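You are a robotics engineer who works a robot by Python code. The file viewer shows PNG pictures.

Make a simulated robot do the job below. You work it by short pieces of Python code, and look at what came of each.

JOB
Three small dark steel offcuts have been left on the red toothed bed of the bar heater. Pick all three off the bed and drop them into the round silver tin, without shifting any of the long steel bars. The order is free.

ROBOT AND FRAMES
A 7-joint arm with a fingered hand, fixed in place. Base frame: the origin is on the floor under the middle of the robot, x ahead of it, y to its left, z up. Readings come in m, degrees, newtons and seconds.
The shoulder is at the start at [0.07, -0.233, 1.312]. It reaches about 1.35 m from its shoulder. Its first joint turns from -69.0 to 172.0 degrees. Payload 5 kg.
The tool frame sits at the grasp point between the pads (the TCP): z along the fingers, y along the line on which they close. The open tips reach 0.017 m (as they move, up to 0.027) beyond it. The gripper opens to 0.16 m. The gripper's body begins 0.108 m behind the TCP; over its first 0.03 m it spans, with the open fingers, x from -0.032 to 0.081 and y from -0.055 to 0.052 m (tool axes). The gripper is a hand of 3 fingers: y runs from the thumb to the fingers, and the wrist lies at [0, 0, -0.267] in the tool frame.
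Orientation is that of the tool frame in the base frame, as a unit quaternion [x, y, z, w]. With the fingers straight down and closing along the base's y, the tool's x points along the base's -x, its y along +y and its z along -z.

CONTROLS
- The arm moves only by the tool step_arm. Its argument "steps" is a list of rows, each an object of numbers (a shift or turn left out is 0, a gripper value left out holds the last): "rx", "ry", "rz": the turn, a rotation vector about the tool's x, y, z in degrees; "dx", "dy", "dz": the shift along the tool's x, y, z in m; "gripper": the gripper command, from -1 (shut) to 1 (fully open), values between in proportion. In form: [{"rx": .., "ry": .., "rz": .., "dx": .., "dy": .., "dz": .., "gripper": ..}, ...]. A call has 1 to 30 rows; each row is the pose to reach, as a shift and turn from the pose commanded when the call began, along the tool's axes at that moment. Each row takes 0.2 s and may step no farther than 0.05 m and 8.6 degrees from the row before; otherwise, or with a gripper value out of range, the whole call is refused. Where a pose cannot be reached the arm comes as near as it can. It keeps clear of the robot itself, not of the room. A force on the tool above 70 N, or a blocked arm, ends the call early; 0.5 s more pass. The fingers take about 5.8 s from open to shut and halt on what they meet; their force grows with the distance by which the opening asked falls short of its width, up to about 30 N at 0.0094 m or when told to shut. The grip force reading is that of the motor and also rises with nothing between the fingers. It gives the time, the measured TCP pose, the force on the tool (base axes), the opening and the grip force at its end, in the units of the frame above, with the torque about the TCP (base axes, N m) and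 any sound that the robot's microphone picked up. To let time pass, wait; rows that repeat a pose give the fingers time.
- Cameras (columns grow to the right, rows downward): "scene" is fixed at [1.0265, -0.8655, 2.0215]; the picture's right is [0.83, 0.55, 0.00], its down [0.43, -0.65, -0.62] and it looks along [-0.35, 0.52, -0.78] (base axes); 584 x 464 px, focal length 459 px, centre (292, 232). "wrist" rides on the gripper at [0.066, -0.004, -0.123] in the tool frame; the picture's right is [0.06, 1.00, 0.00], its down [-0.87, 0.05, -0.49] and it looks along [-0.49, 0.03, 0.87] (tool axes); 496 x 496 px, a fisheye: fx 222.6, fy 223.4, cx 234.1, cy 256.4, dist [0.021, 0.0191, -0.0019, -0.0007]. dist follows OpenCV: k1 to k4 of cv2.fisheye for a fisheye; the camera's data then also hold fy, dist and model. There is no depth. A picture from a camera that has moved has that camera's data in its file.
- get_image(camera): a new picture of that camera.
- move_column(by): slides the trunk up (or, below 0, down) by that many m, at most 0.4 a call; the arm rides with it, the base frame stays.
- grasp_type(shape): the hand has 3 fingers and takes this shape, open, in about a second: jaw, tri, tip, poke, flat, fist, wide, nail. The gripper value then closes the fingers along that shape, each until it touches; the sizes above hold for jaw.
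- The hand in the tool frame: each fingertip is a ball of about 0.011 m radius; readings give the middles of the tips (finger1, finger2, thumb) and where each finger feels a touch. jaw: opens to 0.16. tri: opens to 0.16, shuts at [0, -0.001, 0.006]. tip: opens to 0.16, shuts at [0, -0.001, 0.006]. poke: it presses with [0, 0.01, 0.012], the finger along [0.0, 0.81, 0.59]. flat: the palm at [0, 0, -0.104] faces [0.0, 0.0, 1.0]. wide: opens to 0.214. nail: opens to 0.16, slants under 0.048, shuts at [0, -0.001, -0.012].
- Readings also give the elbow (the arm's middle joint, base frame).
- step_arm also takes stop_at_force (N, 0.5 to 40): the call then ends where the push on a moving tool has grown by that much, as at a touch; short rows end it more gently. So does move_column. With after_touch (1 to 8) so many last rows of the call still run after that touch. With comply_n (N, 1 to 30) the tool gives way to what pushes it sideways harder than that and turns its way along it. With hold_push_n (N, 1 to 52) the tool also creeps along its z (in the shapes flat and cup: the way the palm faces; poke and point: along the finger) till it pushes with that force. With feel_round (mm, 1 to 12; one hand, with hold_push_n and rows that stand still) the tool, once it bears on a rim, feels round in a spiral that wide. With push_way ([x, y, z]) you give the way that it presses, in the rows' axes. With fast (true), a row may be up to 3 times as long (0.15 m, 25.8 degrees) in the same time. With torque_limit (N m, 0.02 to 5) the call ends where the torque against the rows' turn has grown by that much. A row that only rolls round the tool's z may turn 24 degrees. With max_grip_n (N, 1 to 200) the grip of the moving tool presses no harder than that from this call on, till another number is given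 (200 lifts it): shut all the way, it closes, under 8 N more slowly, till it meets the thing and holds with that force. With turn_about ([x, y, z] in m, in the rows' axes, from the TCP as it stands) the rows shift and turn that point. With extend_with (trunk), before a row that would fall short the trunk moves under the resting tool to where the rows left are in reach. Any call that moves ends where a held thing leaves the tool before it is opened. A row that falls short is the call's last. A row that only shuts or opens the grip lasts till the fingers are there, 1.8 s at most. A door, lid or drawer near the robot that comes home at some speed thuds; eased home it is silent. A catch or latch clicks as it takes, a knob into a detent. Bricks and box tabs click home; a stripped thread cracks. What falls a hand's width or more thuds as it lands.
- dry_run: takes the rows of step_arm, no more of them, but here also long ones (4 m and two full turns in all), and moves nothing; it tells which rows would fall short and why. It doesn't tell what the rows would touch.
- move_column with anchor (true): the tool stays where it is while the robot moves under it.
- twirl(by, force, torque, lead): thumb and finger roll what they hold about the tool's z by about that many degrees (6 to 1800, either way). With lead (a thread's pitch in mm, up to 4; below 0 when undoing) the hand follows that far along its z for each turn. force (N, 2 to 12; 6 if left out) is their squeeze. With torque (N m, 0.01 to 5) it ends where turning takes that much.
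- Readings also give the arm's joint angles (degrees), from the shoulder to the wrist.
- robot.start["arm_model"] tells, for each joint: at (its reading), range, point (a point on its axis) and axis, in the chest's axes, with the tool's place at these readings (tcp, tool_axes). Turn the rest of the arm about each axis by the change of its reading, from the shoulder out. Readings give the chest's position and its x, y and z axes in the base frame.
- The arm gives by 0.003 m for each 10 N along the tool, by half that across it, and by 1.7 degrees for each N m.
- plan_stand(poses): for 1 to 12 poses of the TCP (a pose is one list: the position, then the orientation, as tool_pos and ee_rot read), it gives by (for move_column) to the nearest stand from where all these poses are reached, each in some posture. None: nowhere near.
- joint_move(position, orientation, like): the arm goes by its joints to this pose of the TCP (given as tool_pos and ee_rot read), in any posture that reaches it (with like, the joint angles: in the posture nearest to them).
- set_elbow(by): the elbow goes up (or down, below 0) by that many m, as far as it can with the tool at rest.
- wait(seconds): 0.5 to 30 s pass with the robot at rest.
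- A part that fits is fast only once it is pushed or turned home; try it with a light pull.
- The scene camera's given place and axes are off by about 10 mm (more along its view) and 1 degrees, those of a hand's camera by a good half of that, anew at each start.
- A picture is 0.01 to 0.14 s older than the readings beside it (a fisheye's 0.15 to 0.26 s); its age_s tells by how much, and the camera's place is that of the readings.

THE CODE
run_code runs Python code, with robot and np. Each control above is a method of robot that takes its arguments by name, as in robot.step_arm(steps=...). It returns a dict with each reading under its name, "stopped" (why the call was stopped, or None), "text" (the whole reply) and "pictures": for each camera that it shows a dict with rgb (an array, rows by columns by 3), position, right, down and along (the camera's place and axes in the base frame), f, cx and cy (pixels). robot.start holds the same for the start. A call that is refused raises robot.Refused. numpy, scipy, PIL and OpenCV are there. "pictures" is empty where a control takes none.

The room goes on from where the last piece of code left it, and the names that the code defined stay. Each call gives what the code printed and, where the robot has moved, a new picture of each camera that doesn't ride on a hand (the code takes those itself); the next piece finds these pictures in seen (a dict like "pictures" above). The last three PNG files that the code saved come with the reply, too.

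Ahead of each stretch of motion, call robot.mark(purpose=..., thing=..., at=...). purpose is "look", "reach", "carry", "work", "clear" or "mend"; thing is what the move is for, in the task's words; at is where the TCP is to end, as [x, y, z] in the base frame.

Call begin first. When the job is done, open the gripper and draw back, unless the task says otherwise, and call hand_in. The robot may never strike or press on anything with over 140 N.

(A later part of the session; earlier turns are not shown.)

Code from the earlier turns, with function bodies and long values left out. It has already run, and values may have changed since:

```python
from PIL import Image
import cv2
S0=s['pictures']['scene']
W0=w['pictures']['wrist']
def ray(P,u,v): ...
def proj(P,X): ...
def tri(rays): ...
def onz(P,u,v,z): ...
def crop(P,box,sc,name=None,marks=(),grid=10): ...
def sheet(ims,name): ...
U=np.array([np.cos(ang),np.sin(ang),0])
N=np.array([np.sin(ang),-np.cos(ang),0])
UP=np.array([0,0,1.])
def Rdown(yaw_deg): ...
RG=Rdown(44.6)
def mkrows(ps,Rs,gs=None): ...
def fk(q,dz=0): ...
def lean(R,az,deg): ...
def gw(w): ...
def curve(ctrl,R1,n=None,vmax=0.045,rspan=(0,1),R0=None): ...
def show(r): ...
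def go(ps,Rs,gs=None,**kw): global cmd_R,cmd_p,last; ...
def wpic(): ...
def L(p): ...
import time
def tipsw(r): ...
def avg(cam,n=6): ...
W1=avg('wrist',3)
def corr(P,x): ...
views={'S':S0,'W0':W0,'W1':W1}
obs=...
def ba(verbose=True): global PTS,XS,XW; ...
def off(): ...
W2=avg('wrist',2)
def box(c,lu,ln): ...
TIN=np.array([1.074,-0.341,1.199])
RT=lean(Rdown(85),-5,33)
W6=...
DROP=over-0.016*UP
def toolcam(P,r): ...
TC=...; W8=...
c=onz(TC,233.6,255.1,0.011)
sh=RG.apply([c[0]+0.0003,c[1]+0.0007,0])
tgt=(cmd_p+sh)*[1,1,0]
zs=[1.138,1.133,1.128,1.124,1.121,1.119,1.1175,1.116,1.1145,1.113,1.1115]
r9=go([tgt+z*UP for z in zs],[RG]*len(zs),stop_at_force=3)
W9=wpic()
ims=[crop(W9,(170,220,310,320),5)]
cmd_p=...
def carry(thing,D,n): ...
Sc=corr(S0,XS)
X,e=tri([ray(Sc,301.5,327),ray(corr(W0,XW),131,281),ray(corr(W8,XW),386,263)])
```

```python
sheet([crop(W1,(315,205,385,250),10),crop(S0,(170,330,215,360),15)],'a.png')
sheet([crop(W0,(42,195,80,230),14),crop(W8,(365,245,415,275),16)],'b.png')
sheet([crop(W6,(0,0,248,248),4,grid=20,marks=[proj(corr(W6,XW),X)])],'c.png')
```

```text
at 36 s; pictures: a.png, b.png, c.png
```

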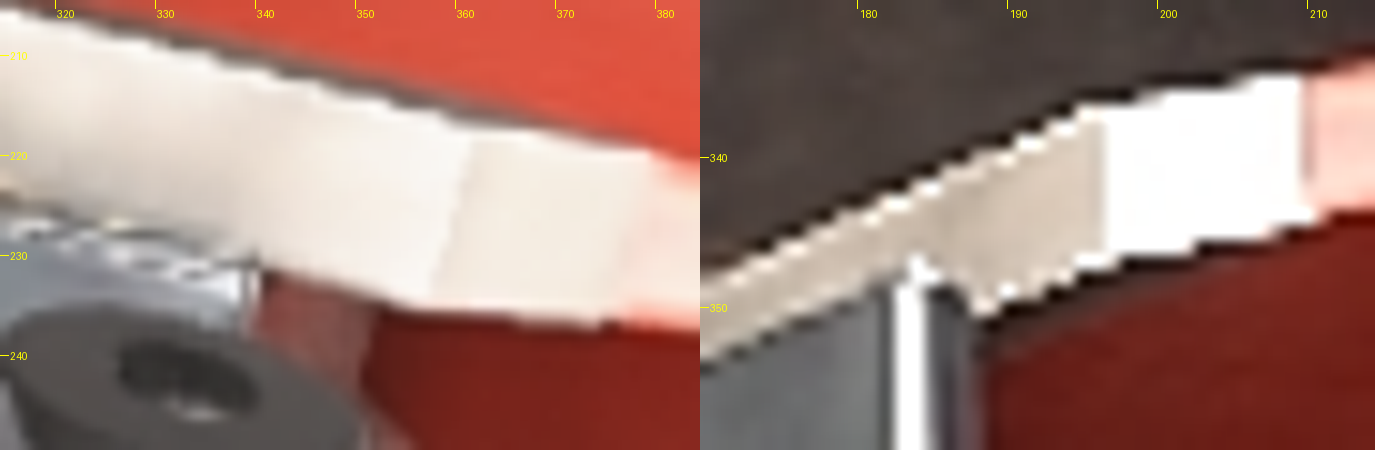

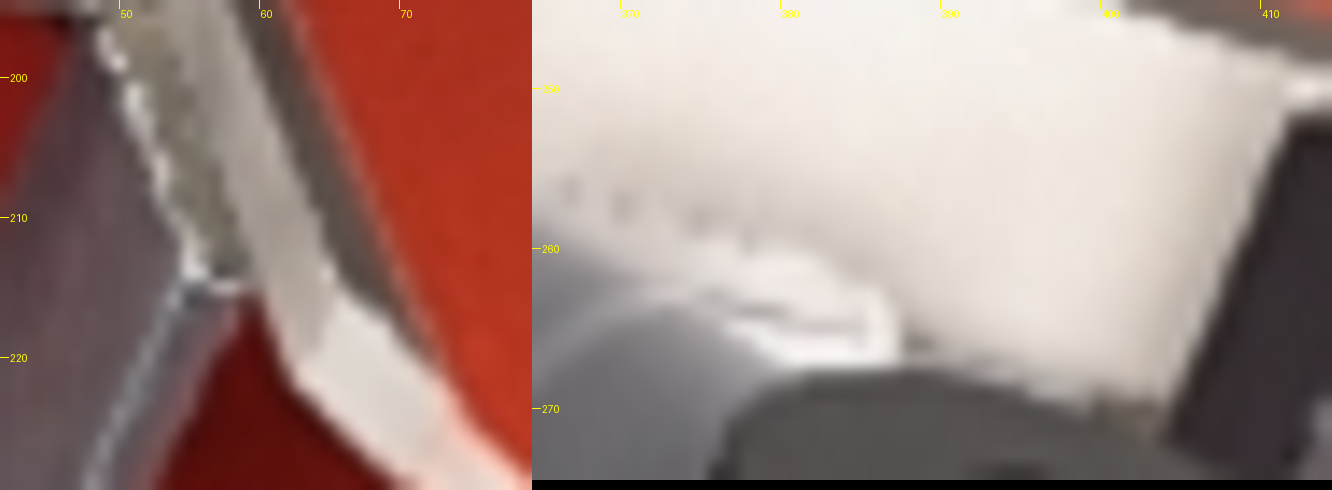

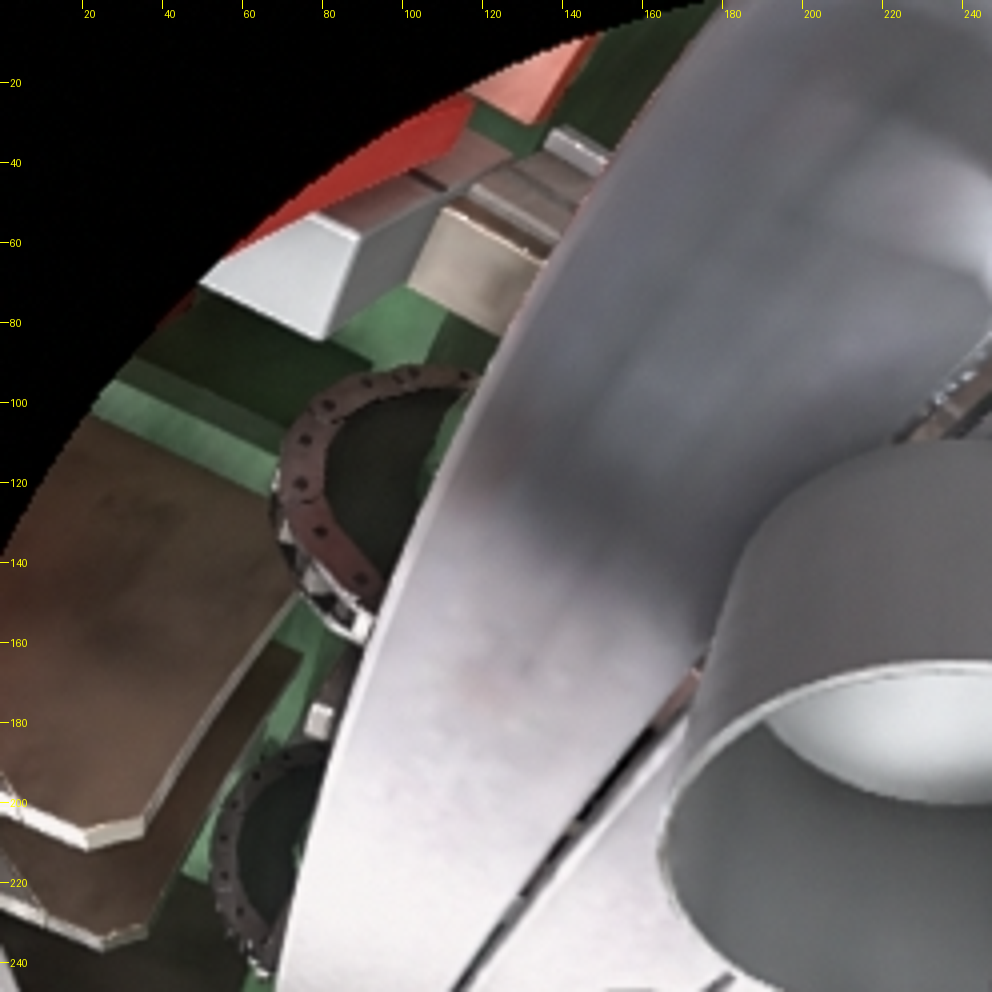

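```python
V={k:corr(P,XS if k=='S' else XW) for k,P in views.items()}
def T(nm,**o):
    X,e=tri([ray(V[k],*uv) for k,uv in o.items()]);print(nm,'u n z',round(X@U,4),round(X@N,4),round(X[2],4),np.round(e,4));return X
T('bar1 top corner',S=(183.7,347.4),W0=(55.2,213.8),W1=(338.5,232.3),W2=(383.5,266.3))
T('slope top near',S=(196.2,336.6),W0=(65.4,215.4),W1=(361.5,216.7),W2=(412,250.3))
T('slope top far',S=(196.3,347),W0=(62.3,221.5),W1=(357.5,235),W2=(404,272))
T('bar2 top corner',S=(301.5,327.5),W0=(127.5,280),W8=(386.3,264.8))
C=np.array([0.8090,-0.4538,1.132])
for yaw in (44.6,134.6):
    Rc=Rdown(yaw);hov=np.array([C[0],C[1],1.146])
    ps,Rs=curve([cmd_p,cmd_p+0.08*UP-0.05*U-0.03*N,hov+0.13*UP,hov],Rc,n=17,rspan=(0.12,0.9))
    print(yaw,robot.dry_run(steps=mkrows(ps+[hov-0.033*UP],Rs+[Rc]))['text'])
```

```text
bar1 top corner u n z -0.0295 0.8967 1.1225 [0.0007 0.0014 0.0014 0.0024]
slope top near u n z -0.0026 0.8768 1.1224 [0.0009 0.0013 0.0008 0.0006]
slope top far u n z -0.0024 0.8996 1.1227 [0.0015 0.0007 0.0012 0.0005]
bar2 top corner u n z 0.2218 0.8964 1.1211 [0.0015 0.0025 0.0026]
44.6 every row is in reach
fingertips at the last pose, as now bent (base frame): [[0.816, -0.425, 1.124], [0.837, -0.446, 1.124], [0.788, -0.474, 1.125]]
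134.6 every row is in reach
fingertips at the last pose, as now bent (base frame): [[0.779, -0.446, 1.124], [0.8, -0.425, 1.124], [0.828, -0.474, 1.125]]
at 36 s; pictures: scene
```

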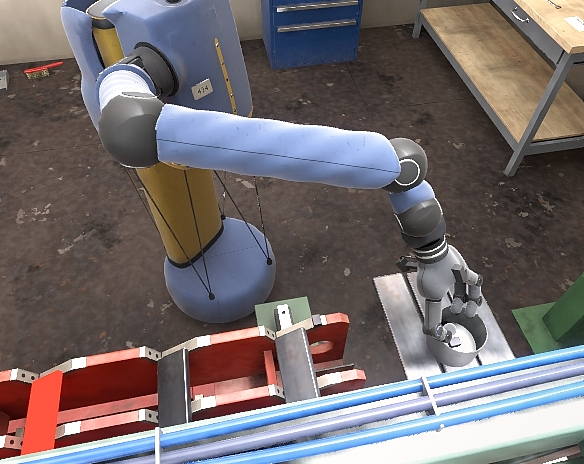

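```python
C=np.array([0.8095,-0.4537,1.132]);hov=np.array([C[0],C[1],1.144])
robot.mark(purpose='reach',thing='third steel offcut',at=L([C[0],C[1],1.119]))
ps,Rs=curve([cmd_p,cmd_p+0.08*UP-0.05*U-0.03*N,hov+0.13*UP,hov],RG,n=17,rspan=(0.12,0.9))
r11=go(ps,Rs,[gw(0.027)]*len(ps))
time.sleep(0.4)
W11=wpic()
crop(W11,(130,190,330,325),7,'a.png',marks=[proj(TC,t) for t in r11['fingertips']]+[proj(corr(W11,XW),t) for t in box(C,.0177,.023)])
S11=robot.get_image(camera='scene')['pictures']['scene'];crop(S11,(415,295,500,380),8,'b.png')
```

```text
time: 40.2
tool_pos: [0.8078, -0.4549, 1.1423]
ee_rot: [0.386, 0.923, 0.0, -0.002]
wrist_force: [0.1, -0.3, 0.8]
wrist_torque: [0.01, 0.01, 0.0]
width: 0.0268
grasp_force: 0.0
shape: nail
fingertips: [[0.0143, 0.0239, -0.011], [-0.015, 0.0245, -0.0121], [-0.0003, -0.0262, -0.014]]
joint angles: [-45.2, 138.2, 38.2, 91.8, -70.8, 30.9, 85.8]
elbow: [0.3993, -0.5891, 1.5976]
joints allow a turn about the tool's z of: [90.0, -260.0]
trunk travel left (down, up): [-0.702, 0.238]
chest position: [0.0056, -0.005, 1.3108]
chest axes: [[1.0, 0.0, -0.0045], [0.0, 1.0, 0.0048], [0.0045, -0.0048, 1.0]]
at 40 s; pictures: scene, a.png, b.png
```

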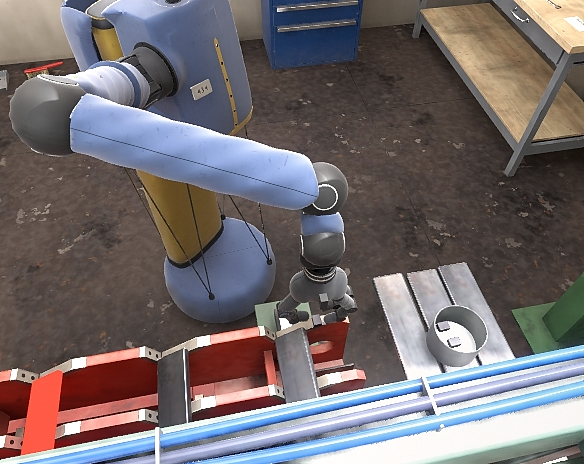

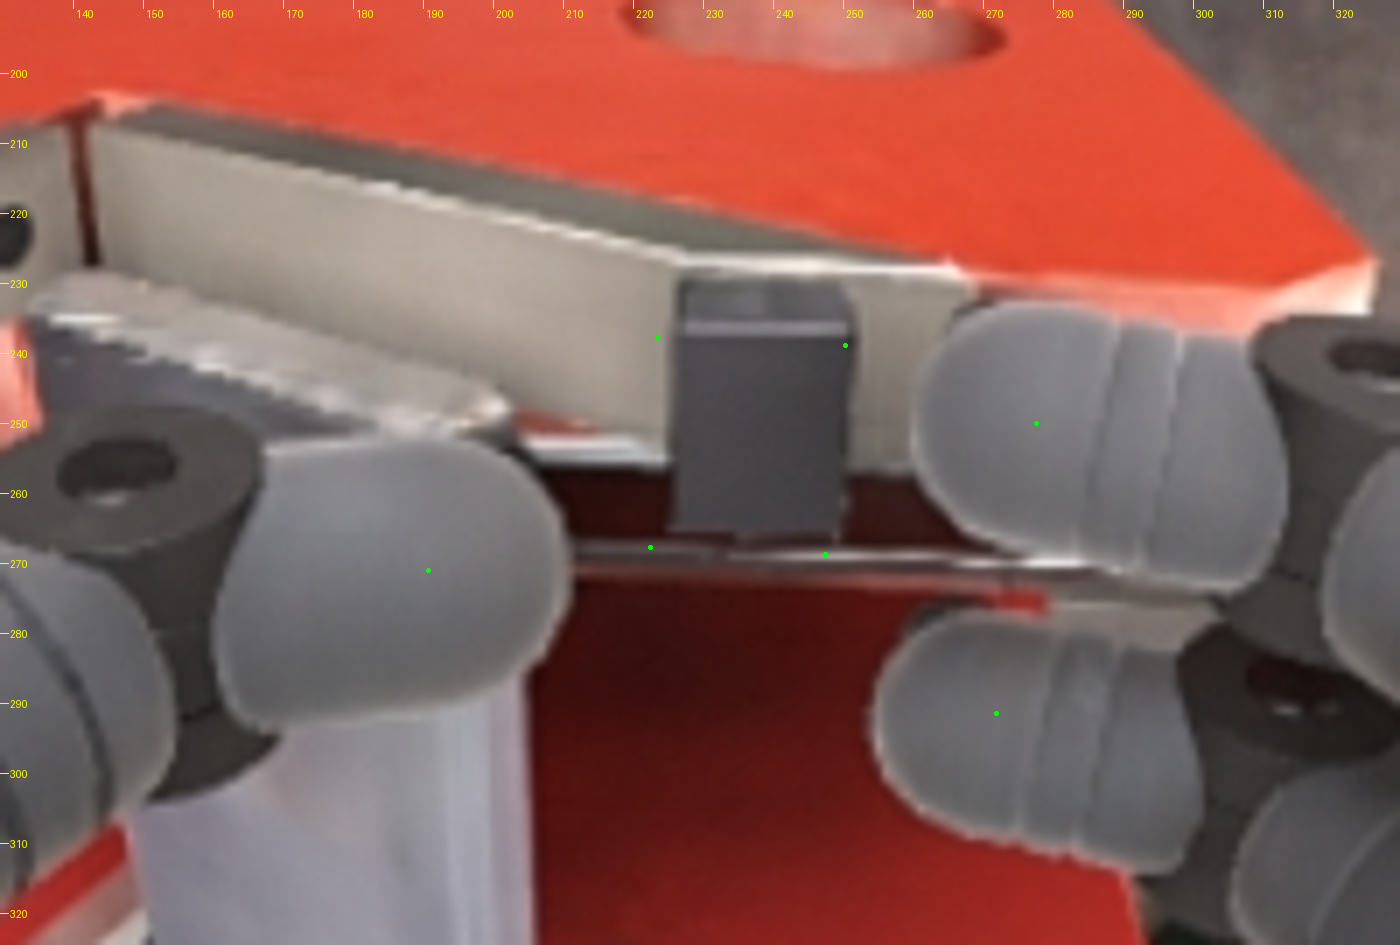

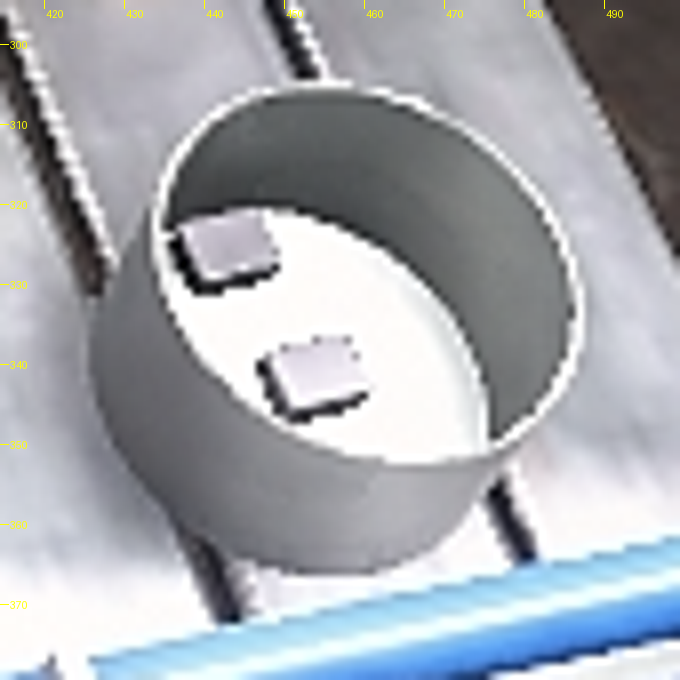

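```python
pc=np.array([onz(TC,*q,0.0112) for q in [(225.6,235.5),(251.5,236),(249.7,266.7),(225,265.5)]]);c=pc.mean(0);print(pc.round(4),c,'bar',onz(TC,194,252,0.024))
sh=RG.apply([c[0]+0.0004,c[1]+0.0016,0]);print(sh)
assert np.linalg.norm(sh)<0.005
tgt=(cmd_p+sh)*[1,1,0]
zs=[1.140,1.135,1.130,1.125,1.122,1.120,1.1185,1.1172,1.116,1.115,1.114]
r12=go([tgt+z*UP for z in zs],[RG]*len(zs),stop_at_force=2.5)
cmd_R=RG;cmd_p=tgt+cmd_p[2]*UP
ims=[crop(wpic(),(160,220,300,320),5)]
if r12['stopped'] and r12['tool_pos'][2]<1.121 and any(l.startswith('touch') and l.rstrip().endswith('-]') for l in r12['text'].split('\n')):
    r13=go([cmd_p]*3,[RG]*3,[-1]*3,max_grip_n=6)
    ims.append(crop(wpic(),(160,220,300,320),5))
sheet(ims,'a.png')
```

```text
[[ 0.012  -0.0064  0.0112]
 [ 0.0125  0.0107  0.0112]
 [-0.0113  0.0116  0.0112]
 [-0.0111 -0.0061  0.0112]] [0.0005358  0.00245299 0.0112    ] bar [-0.00814267 -0.02992819  0.024     ]
[0.00222876 0.00351213 0.        ]
time: 42.3
tool_pos: [0.812, -0.4486, 1.1187]
ee_rot: [0.386, 0.923, 0.0, -0.001]
wrist_force: [-0.5, -0.9, 0.5]
wrist_torque: [-0.03, 0.02, 0.0]
width: 0.027
grasp_force: 0.0
shape: nail
fingertips: [[0.0143, 0.0239, -0.011], [-0.015, 0.0245, -0.0121], [0.0001, -0.0255, -0.0131]]
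touch: [-, -, [-0.0072, -0.0342, -0.0054]]
joint angles: [-46.9, 138.2, 38.3, 92.3, -69.1, 29.6, 87.0]
elbow: [0.4081, -0.5897, 1.5859]
joints allow a turn about the tool's z of: [90.0, -260.0]
trunk travel left (down, up): [-0.702, 0.238]
chest position: [0.0054, -0.0049, 1.3108]
chest axes: [[1.0, 0.0, -0.0043], [0.0, 1.0, 0.0047], [0.0043, -0.0047, 1.0]]
stopped in row 8: the force on the tool changed by as much as was asked; the commanded pose now lies on the row's line, as far along as the tool got
at 42 s; pictures: scene, a.png
```

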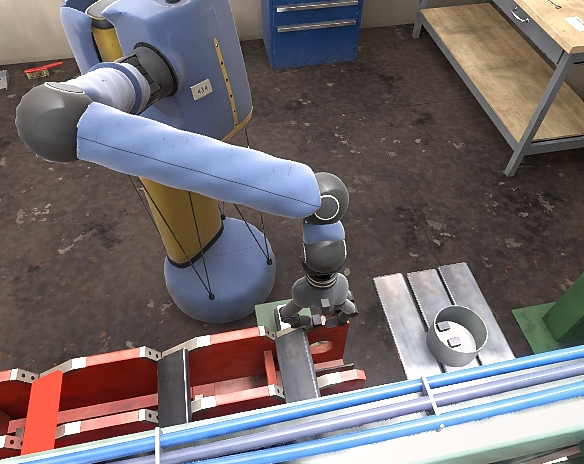

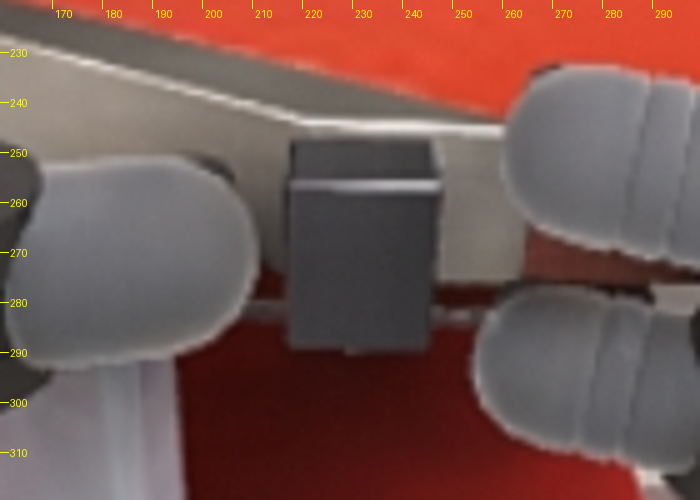

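```python
r13=go([cmd_p]*3,[RG]*3,[-1]*3,max_grip_n=6)
time.sleep(0.3)
crop(wpic(),(130,190,330,325),6,'a.png')
```

```text
time: 44.0
tool_pos: [0.8107, -0.4488, 1.1194]
ee_rot: [0.386, 0.923, 0.0, -0.001]
wrist_force: [-1.1, -0.1, 0.3]
mean force: [-0.33, 0.35, 0.34]
wrist_torque: [0.04, -0.03, -0.01]
width: 0.0142
grasp_force: 6.2
shape: nail
fingertips: [[0.0152, 0.0156, -0.0121], [-0.0149, 0.0156, -0.0116], [-0.0009, -0.0203, -0.0133]]
touch: [[0.0115, 0.0086, -0.0125], [-0.0131, 0.0078, -0.0125], [-0.0001, -0.0095, -0.0137]]
joint angles: [-46.9, 138.1, 38.2, 92.3, -69.1, 29.5, 87.0]
elbow: [0.4119, -0.5903, 1.5861]
joints allow a turn about the tool's z of: [90.0, -260.0]
trunk travel left (down, up): [-0.702, 0.238]
chest position: [0.0055, -0.005, 1.3108]
chest axes: [[1.0, 0.0, -0.0044], [0.0, 1.0, 0.0048], [0.0044, -0.0048, 1.0]]
at 44 s; pictures: scene, a.png
```

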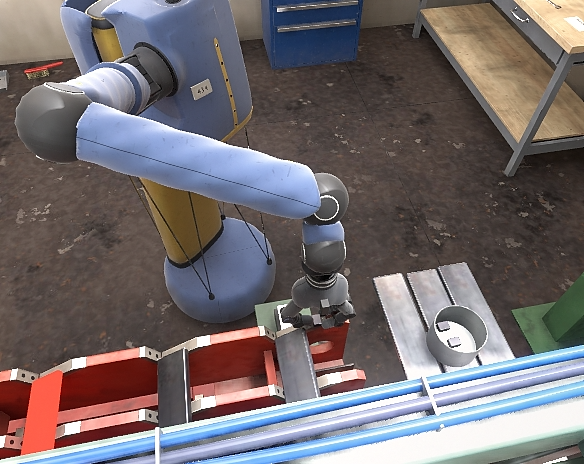

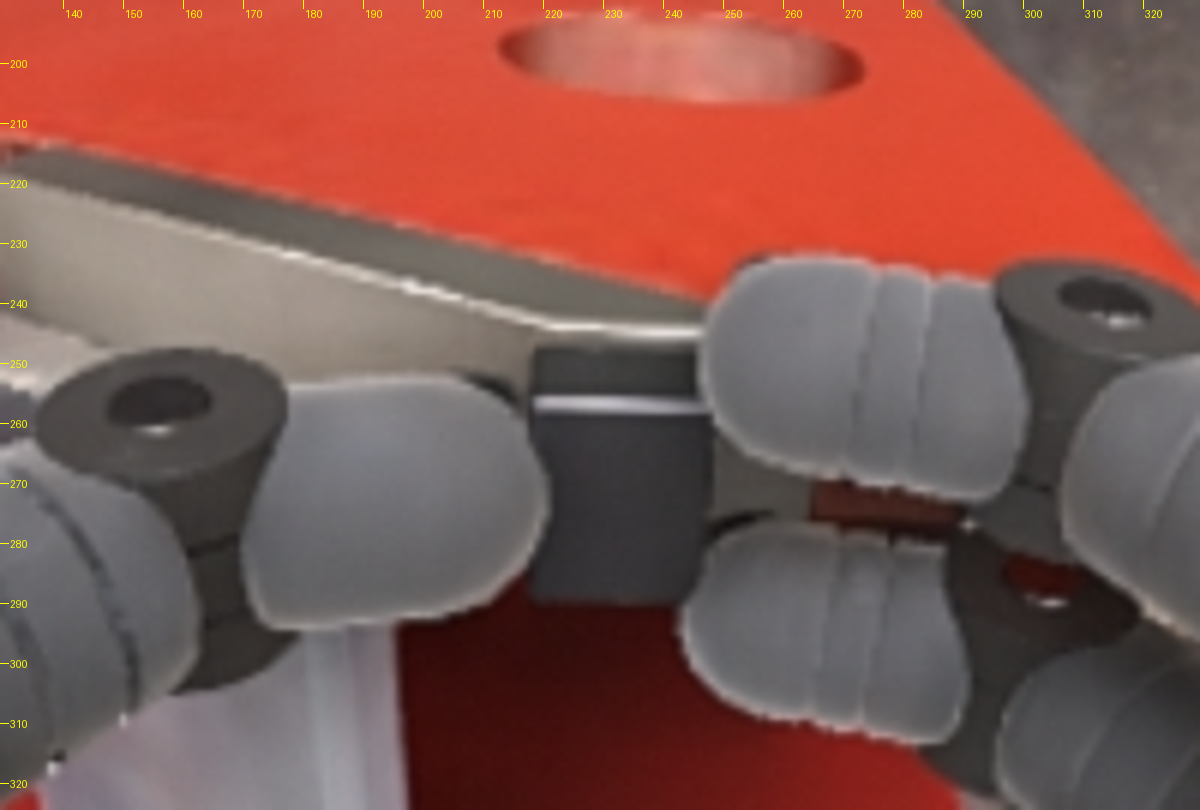

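```python
carry('third steel offcut',DROP+[-0.004,0,0],17)
```

```text
every row is in reach
fingertips at the last pose, as now bent (base frame): [[1.055, -0.324, 1.217], [1.08, -0.325, 1.233], [1.063, -0.361, 1.226]]
[[ 0.934 -0.401  1.259]
 [ 0.961 -0.39   1.262]
 [ 0.988 -0.379  1.261]
 [ 1.012 -0.369  1.256]
 [ 1.032 -0.36   1.249]
 [ 1.049 -0.352  1.239]
 [ 1.061 -0.347  1.229]
 [ 1.069 -0.343  1.221]
 [ 1.073 -0.341  1.215]]
time: 48.5
tool_pos: [1.0721, -0.3408, 1.2144]
ee_rot: [0.043, 0.958, -0.012, 0.284]
wrist_force: [0.3, 0.1, 0.3]
wrist_torque: [-0.02, 0.0, 0.04]
width: 0.013
grasp_force: 6.2
shape: nail
fingertips: [[0.0152, 0.0156, -0.0121], [-0.0147, 0.0163, -0.0124], [-0.0003, -0.02, -0.0134]]
touch: [[0.0113, 0.0079, -0.0119], [-0.0131, 0.0073, -0.0121], [0.0, -0.0103, -0.0131]]
joint angles: [-58.0, 146.3, 56.4, 76.7, -58.3, 4.4, 49.2]
elbow: [0.4909, -0.5192, 1.5548]
joints allow a turn about the tool's z of: [130.0, -220.0]
trunk travel left (down, up): [-0.702, 0.238]
chest position: [0.0084, -0.0063, 1.3122]
chest axes: [[1.0, 0.0001, -0.0053], [0.0, 1.0, 0.0043], [0.0053, -0.0043, 1.0]]
time: 50.0
tool_pos: [1.072, -0.3425, 1.2144]
ee_rot: [0.042, 0.958, -0.011, 0.285]
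wrist_force: [0.1, 0.2, -0.2]
mean force: [0.16, 0.12, -0.11]
wrist_torque: [0.0, 0.0, 0.0]
width: 0.0302
grasp_force: 0.1
shape: nail
fingertips: [[0.0146, 0.0275, -0.013], [-0.0146, 0.0258, -0.0119], [-0.0003, -0.0281, -0.0141]]
joint angles: [-58.0, 146.4, 56.4, 76.6, -58.2, 4.4, 49.2]
elbow: [0.491, -0.5172, 1.5508]
joints allow a turn about the tool's z of: [130.0, -220.0]
trunk travel left (down, up): [-0.702, 0.238]
chest position: [0.0082, -0.0061, 1.3122]
chest axes: [[1.0, 0.0, -0.0052], [0.0, 1.0, 0.0041], [0.0052, -0.0041, 1.0]]
at 50 s; pictures: scene, a.png
```

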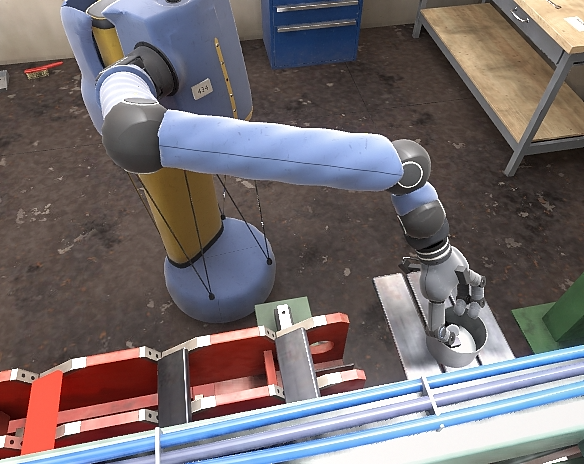

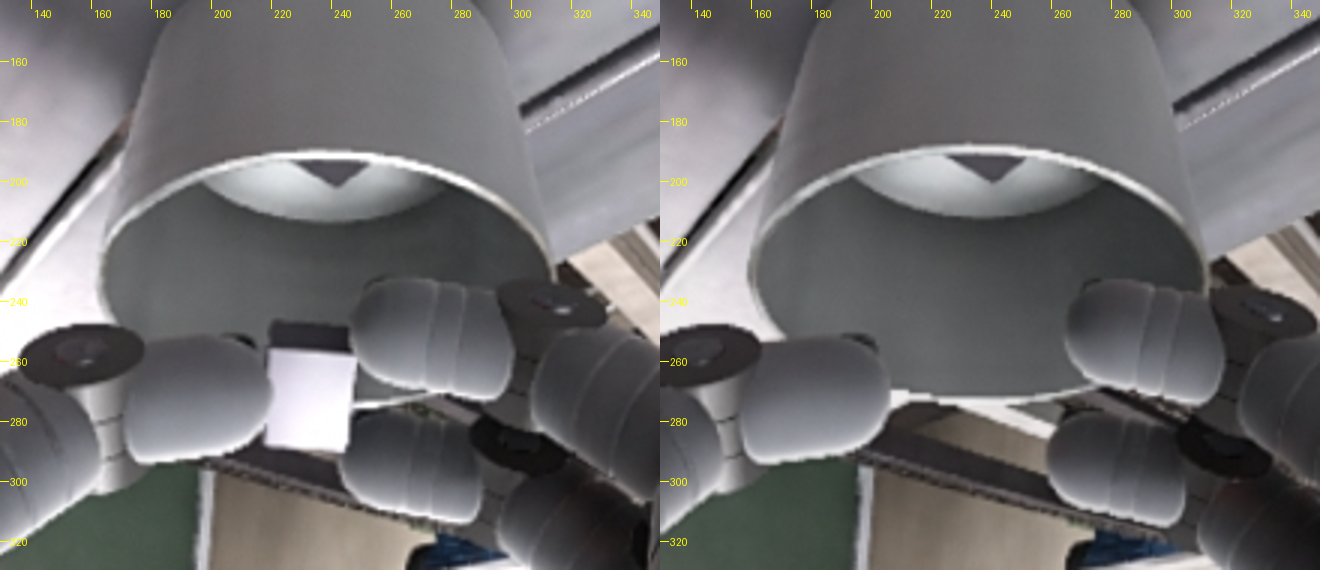

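```python
end=np.array([0.90,-0.27,1.35])
robot.mark(purpose='clear',thing='round silver tin',at=L(end))
ps,Rs=curve([cmd_p,cmd_p+[-0.04,0,0.08],end],RT,n=16)
d=robot.dry_run(steps=mkrows(ps,Rs));print(d['text'])
assert 'every row' in d['text']
r=go(ps,Rs,[None]*2+[1]*14)
time.sleep(2.5)
SE=avg('scene',3)
crop(SE,(415,295,500,380),9,'a.png')
a=Image.fromarray(S0['rgb']).crop((0,290,510,464)).resize((1530,522),Image.LANCZOS);b=Image.fromarray(SE['rgb']).crop((0,290,510,464)).resize((1530,522),Image.LANCZOS)
o=Image.new('RGB',(1530,1044));o.paste(a,(0,0));o.paste(b,(0,522));o.save('b.png')
g=lambda P:cv2.cvtColor(P['rgb'],cv2.COLOR_RGB2GRAY).astype(np.float32)
for nm,(x0,y0,x1,y1) in dict(hot=(20,366,66,440),bar1=(154,344,194,420),bar2=(272,326,318,394),tin=(422,350,492,370)).items():
    cc,M=cv2.findTransformECC(g(S0)[y0:y1,x0:x1].copy(),g(SE)[y0:y1,x0:x1].copy(),np.eye(2,3,dtype=np.float32),cv2.MOTION_TRANSLATION);print(nm,round(cc,4),M[:,2].round(2))
crop(wpic(),(0,0,496,496),2,'c.png',grid=0)
```

```text
every row is in reach
fingertips at the last pose, as now bent (base frame): [[0.882, -0.241, 1.351], [0.907, -0.244, 1.368], [0.889, -0.297, 1.361]]
time: 53.5
tool_pos: [0.8993, -0.2698, 1.3498]
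ee_rot: [0.043, 0.957, -0.011, 0.286]
wrist_force: [1.1, 0.1, -0.4]
wrist_torque: [-0.01, 0.01, 0.03]
width: 0.1603
grasp_force: 0.2
shape: nail
fingertips: [[0.0147, 0.0897, 0.0076], [-0.0151, 0.0897, 0.007], [0.0006, -0.0915, 0.0062]]
joint angles: [-42.7, 142.2, 61.0, 98.9, -70.7, 6.3, 63.6]
elbow: [0.3961, -0.5491, 1.639]
joints allow a turn about the tool's z of: [110.0, -240.0]
trunk travel left (down, up): [-0.702, 0.238]
chest position: [0.005, -0.0059, 1.3116]
chest axes: [[1.0, 0.0, -0.004], [0.0, 1.0, 0.004], [0.004, -0.004, 1.0]]
hot 0.8406 [0.16 0.12]
bar1 0.9492 [-0.04 -0.03]
bar2 0.9962 [0.03 0.03]
tin 0.9315 [0.08 0.35]
at 54 s; pictures: scene, a.png, b.png, c.png
```

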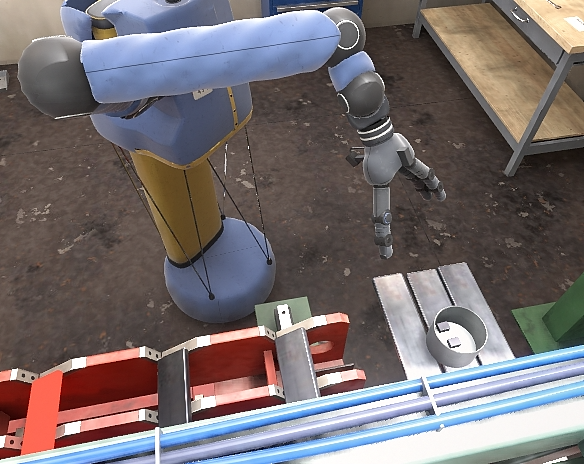

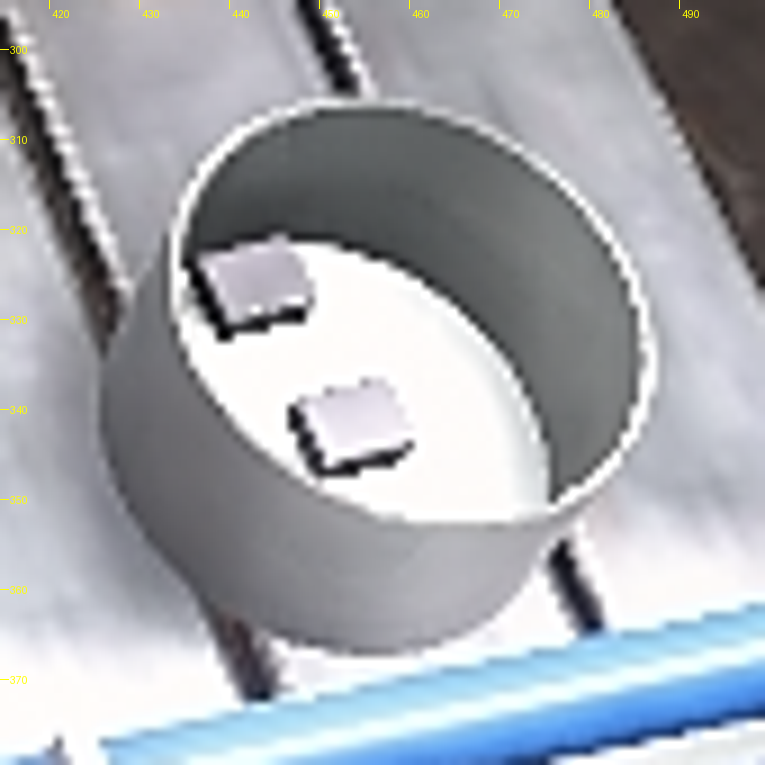

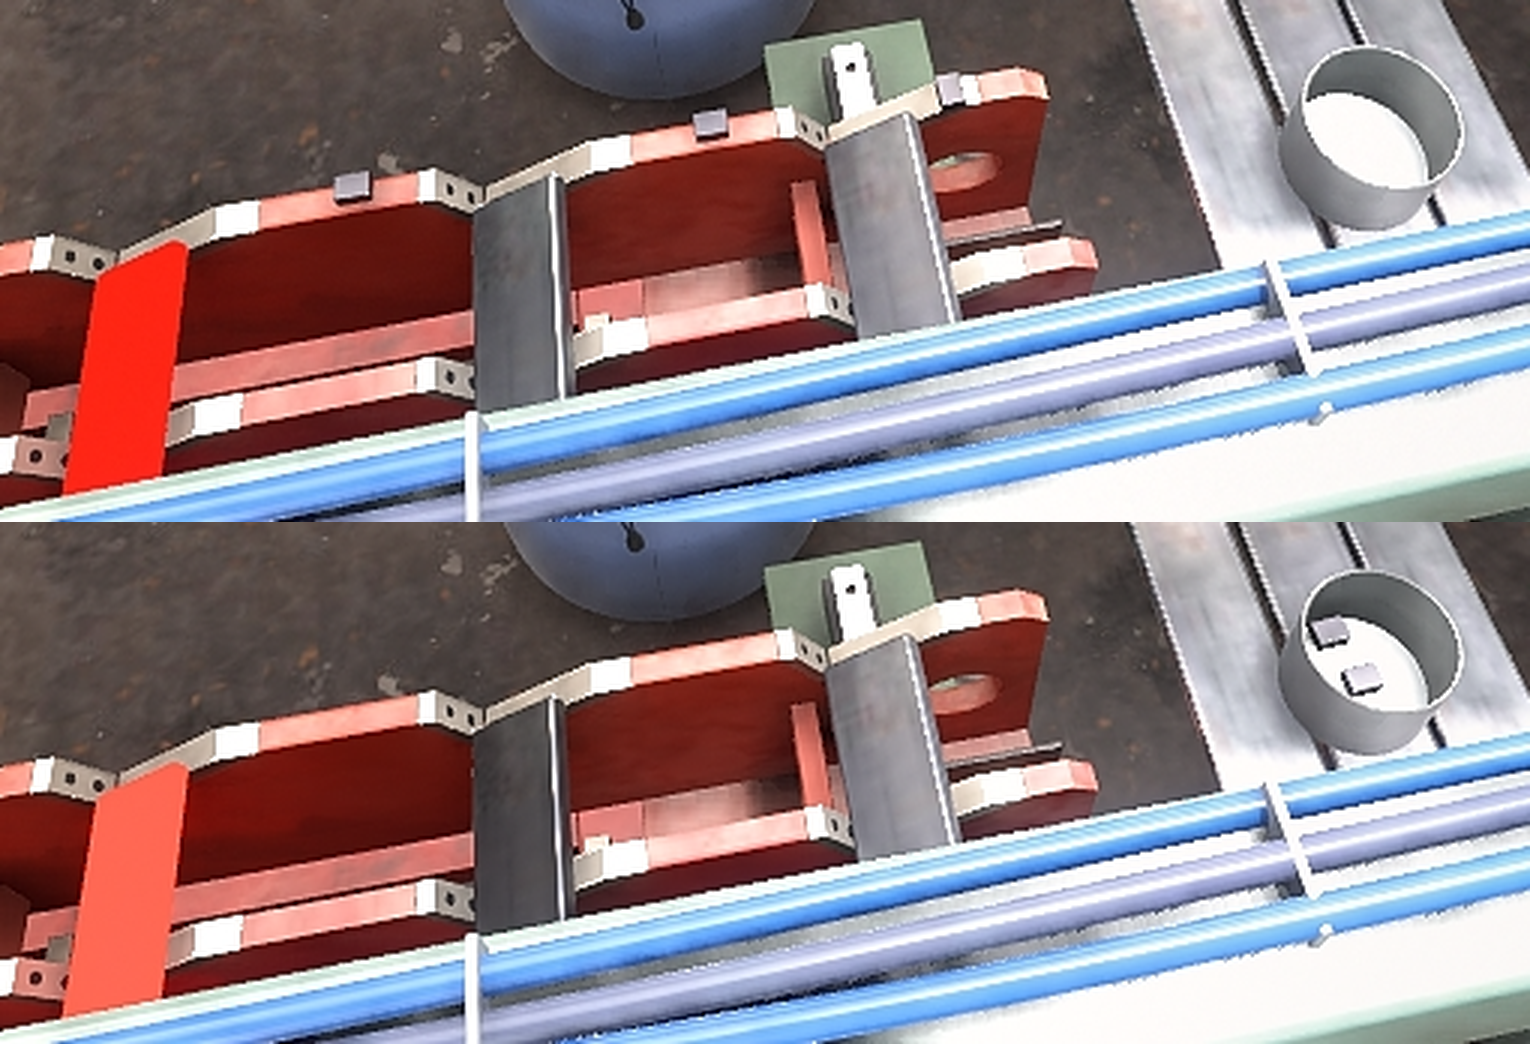

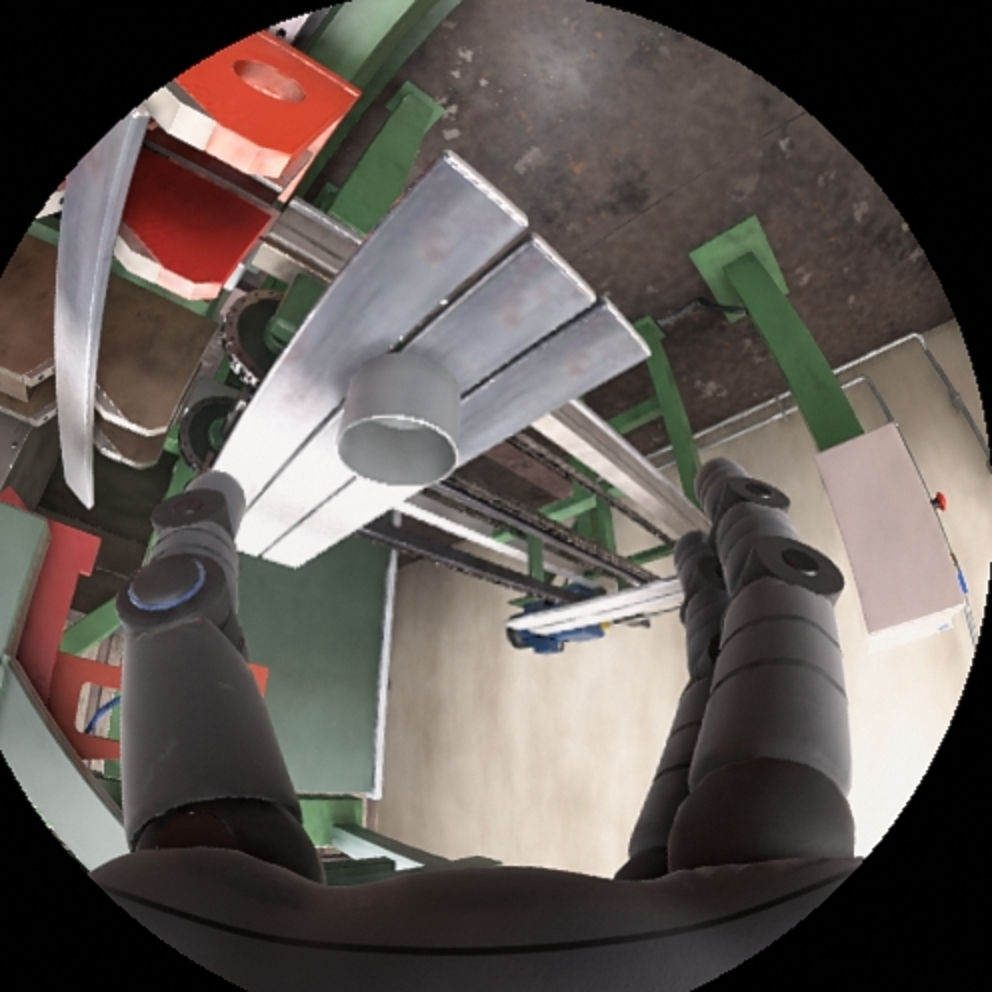

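```python
SE=avg('scene',8);WE=avg('wrist',4)
def gam(P,g):
    Q=dict(P);Q['rgb']=(255*(P['rgb']/255.)**g).astype(np.uint8);return Q
sheet([crop(gam(S11,3),(425,312,470,360),16),crop(gam(SE,3),(425,312,470,360),16)],'a.png')
crop(WE,(130,130,290,280),7,'b.png',grid=20)
Sc=corr(S0,XS)
for h in (0,0.013):
    o=Sc['position'];d=TIN-o;print('hidden width at height',h,np.linalg.norm(d[:2])/-d[2]*(0.063-h))
dif=np.abs(SE['rgb'].astype(int)-S0['rgb']).max(2)
Image.fromarray(np.clip(dif*3,0,255).astype(np.uint8)).resize((1168,928)).save('c.png')
for nm,(x0,y0,x1,y1) in dict(rim=(455,300,492,345)).items():
    for P,Q in((S0,S11),(S11,SE)):
        cc,M=cv2.findTransformECC(g(P)[y0:y1,x0:x1].copy(),g(Q)[y0:y1,x0:x1].copy(),np.eye(2,3,dtype=np.float32),cv2.MOTION_TRANSLATION);print(nm,round(cc,4),M[:,2].round(2),(onz(Sc,460+M[0,2],328+M[1,2],1.199)-onz(Sc,460,328,1.199)).round(4))
```

```text
hidden width at height 0 0.04003563109931847
hidden width at height 0.013 0.0317743103962845
rim 0.9946 [-0.02 -0.13] [-0.0001  0.0003  0.    ]
rim 0.9643 [-0.2   0.37] [-0.    -0.001  0.   ]
at 54 s; pictures: a.png, b.png, c.png
```

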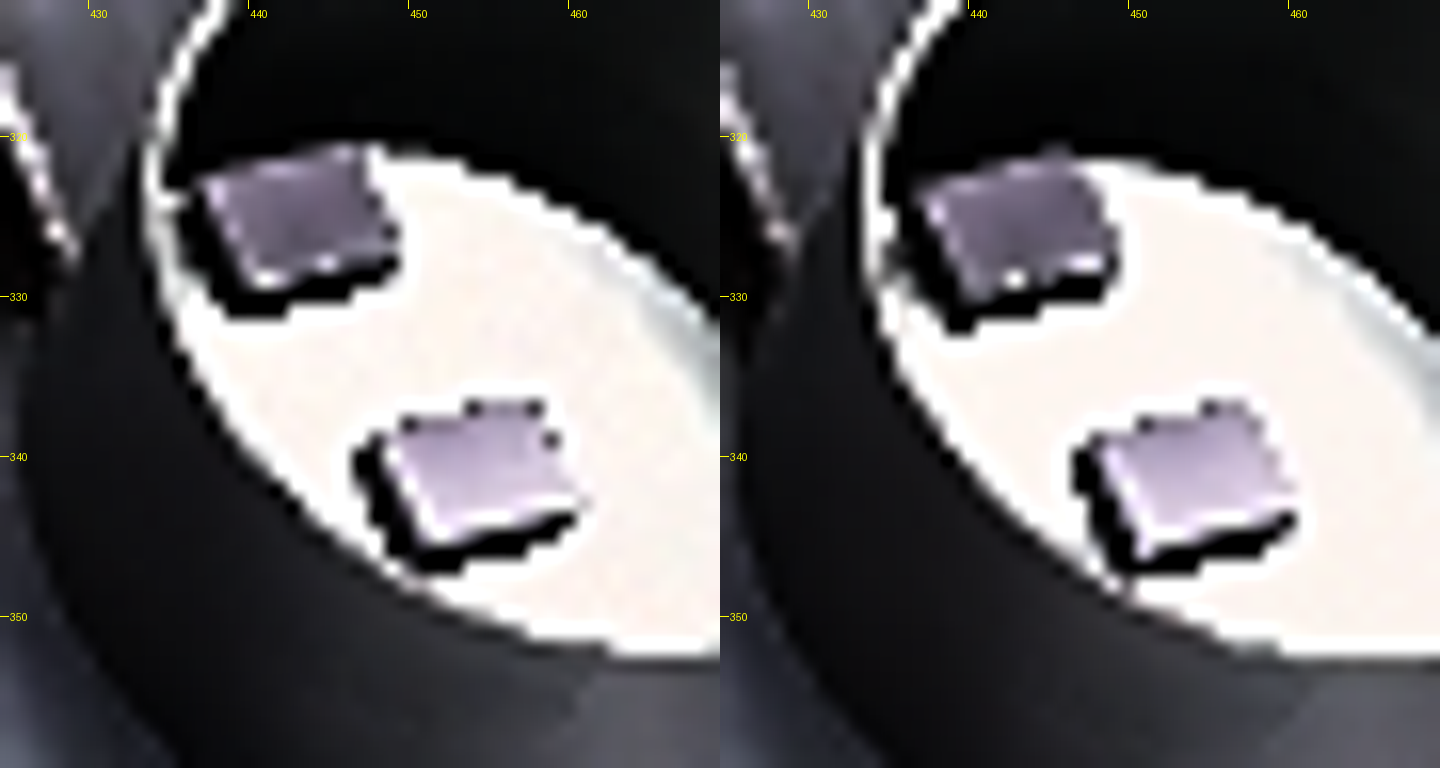

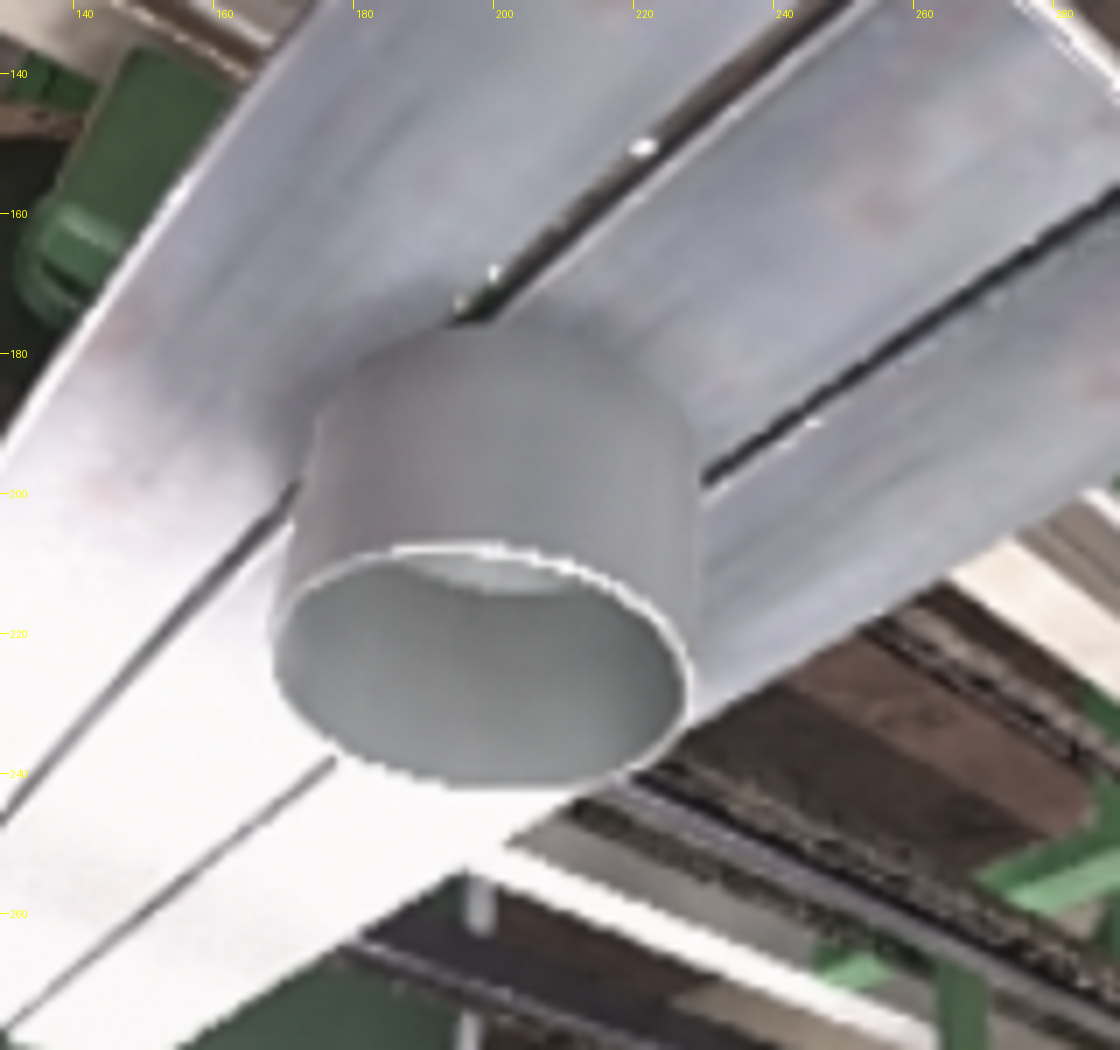

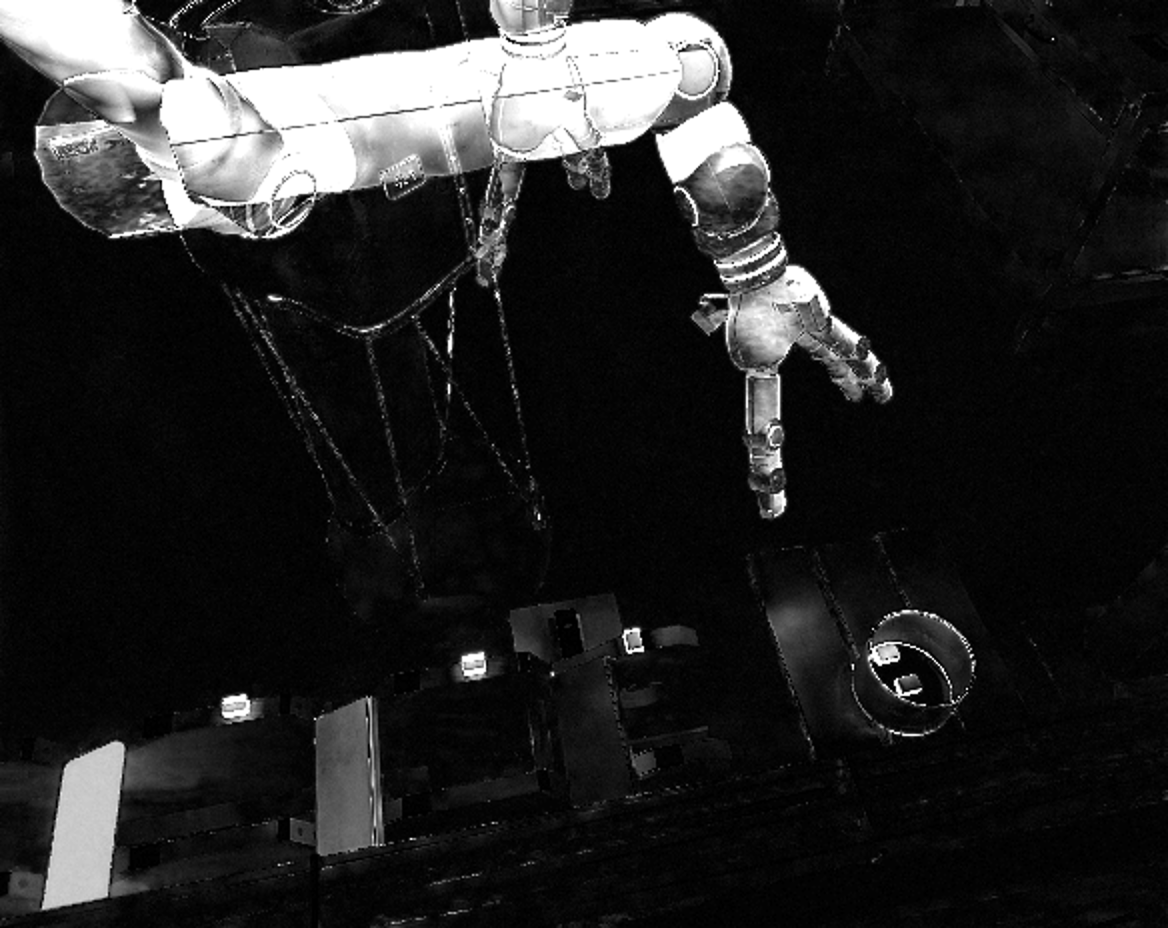

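Request:
hand_in()

```text
Handed in.
```

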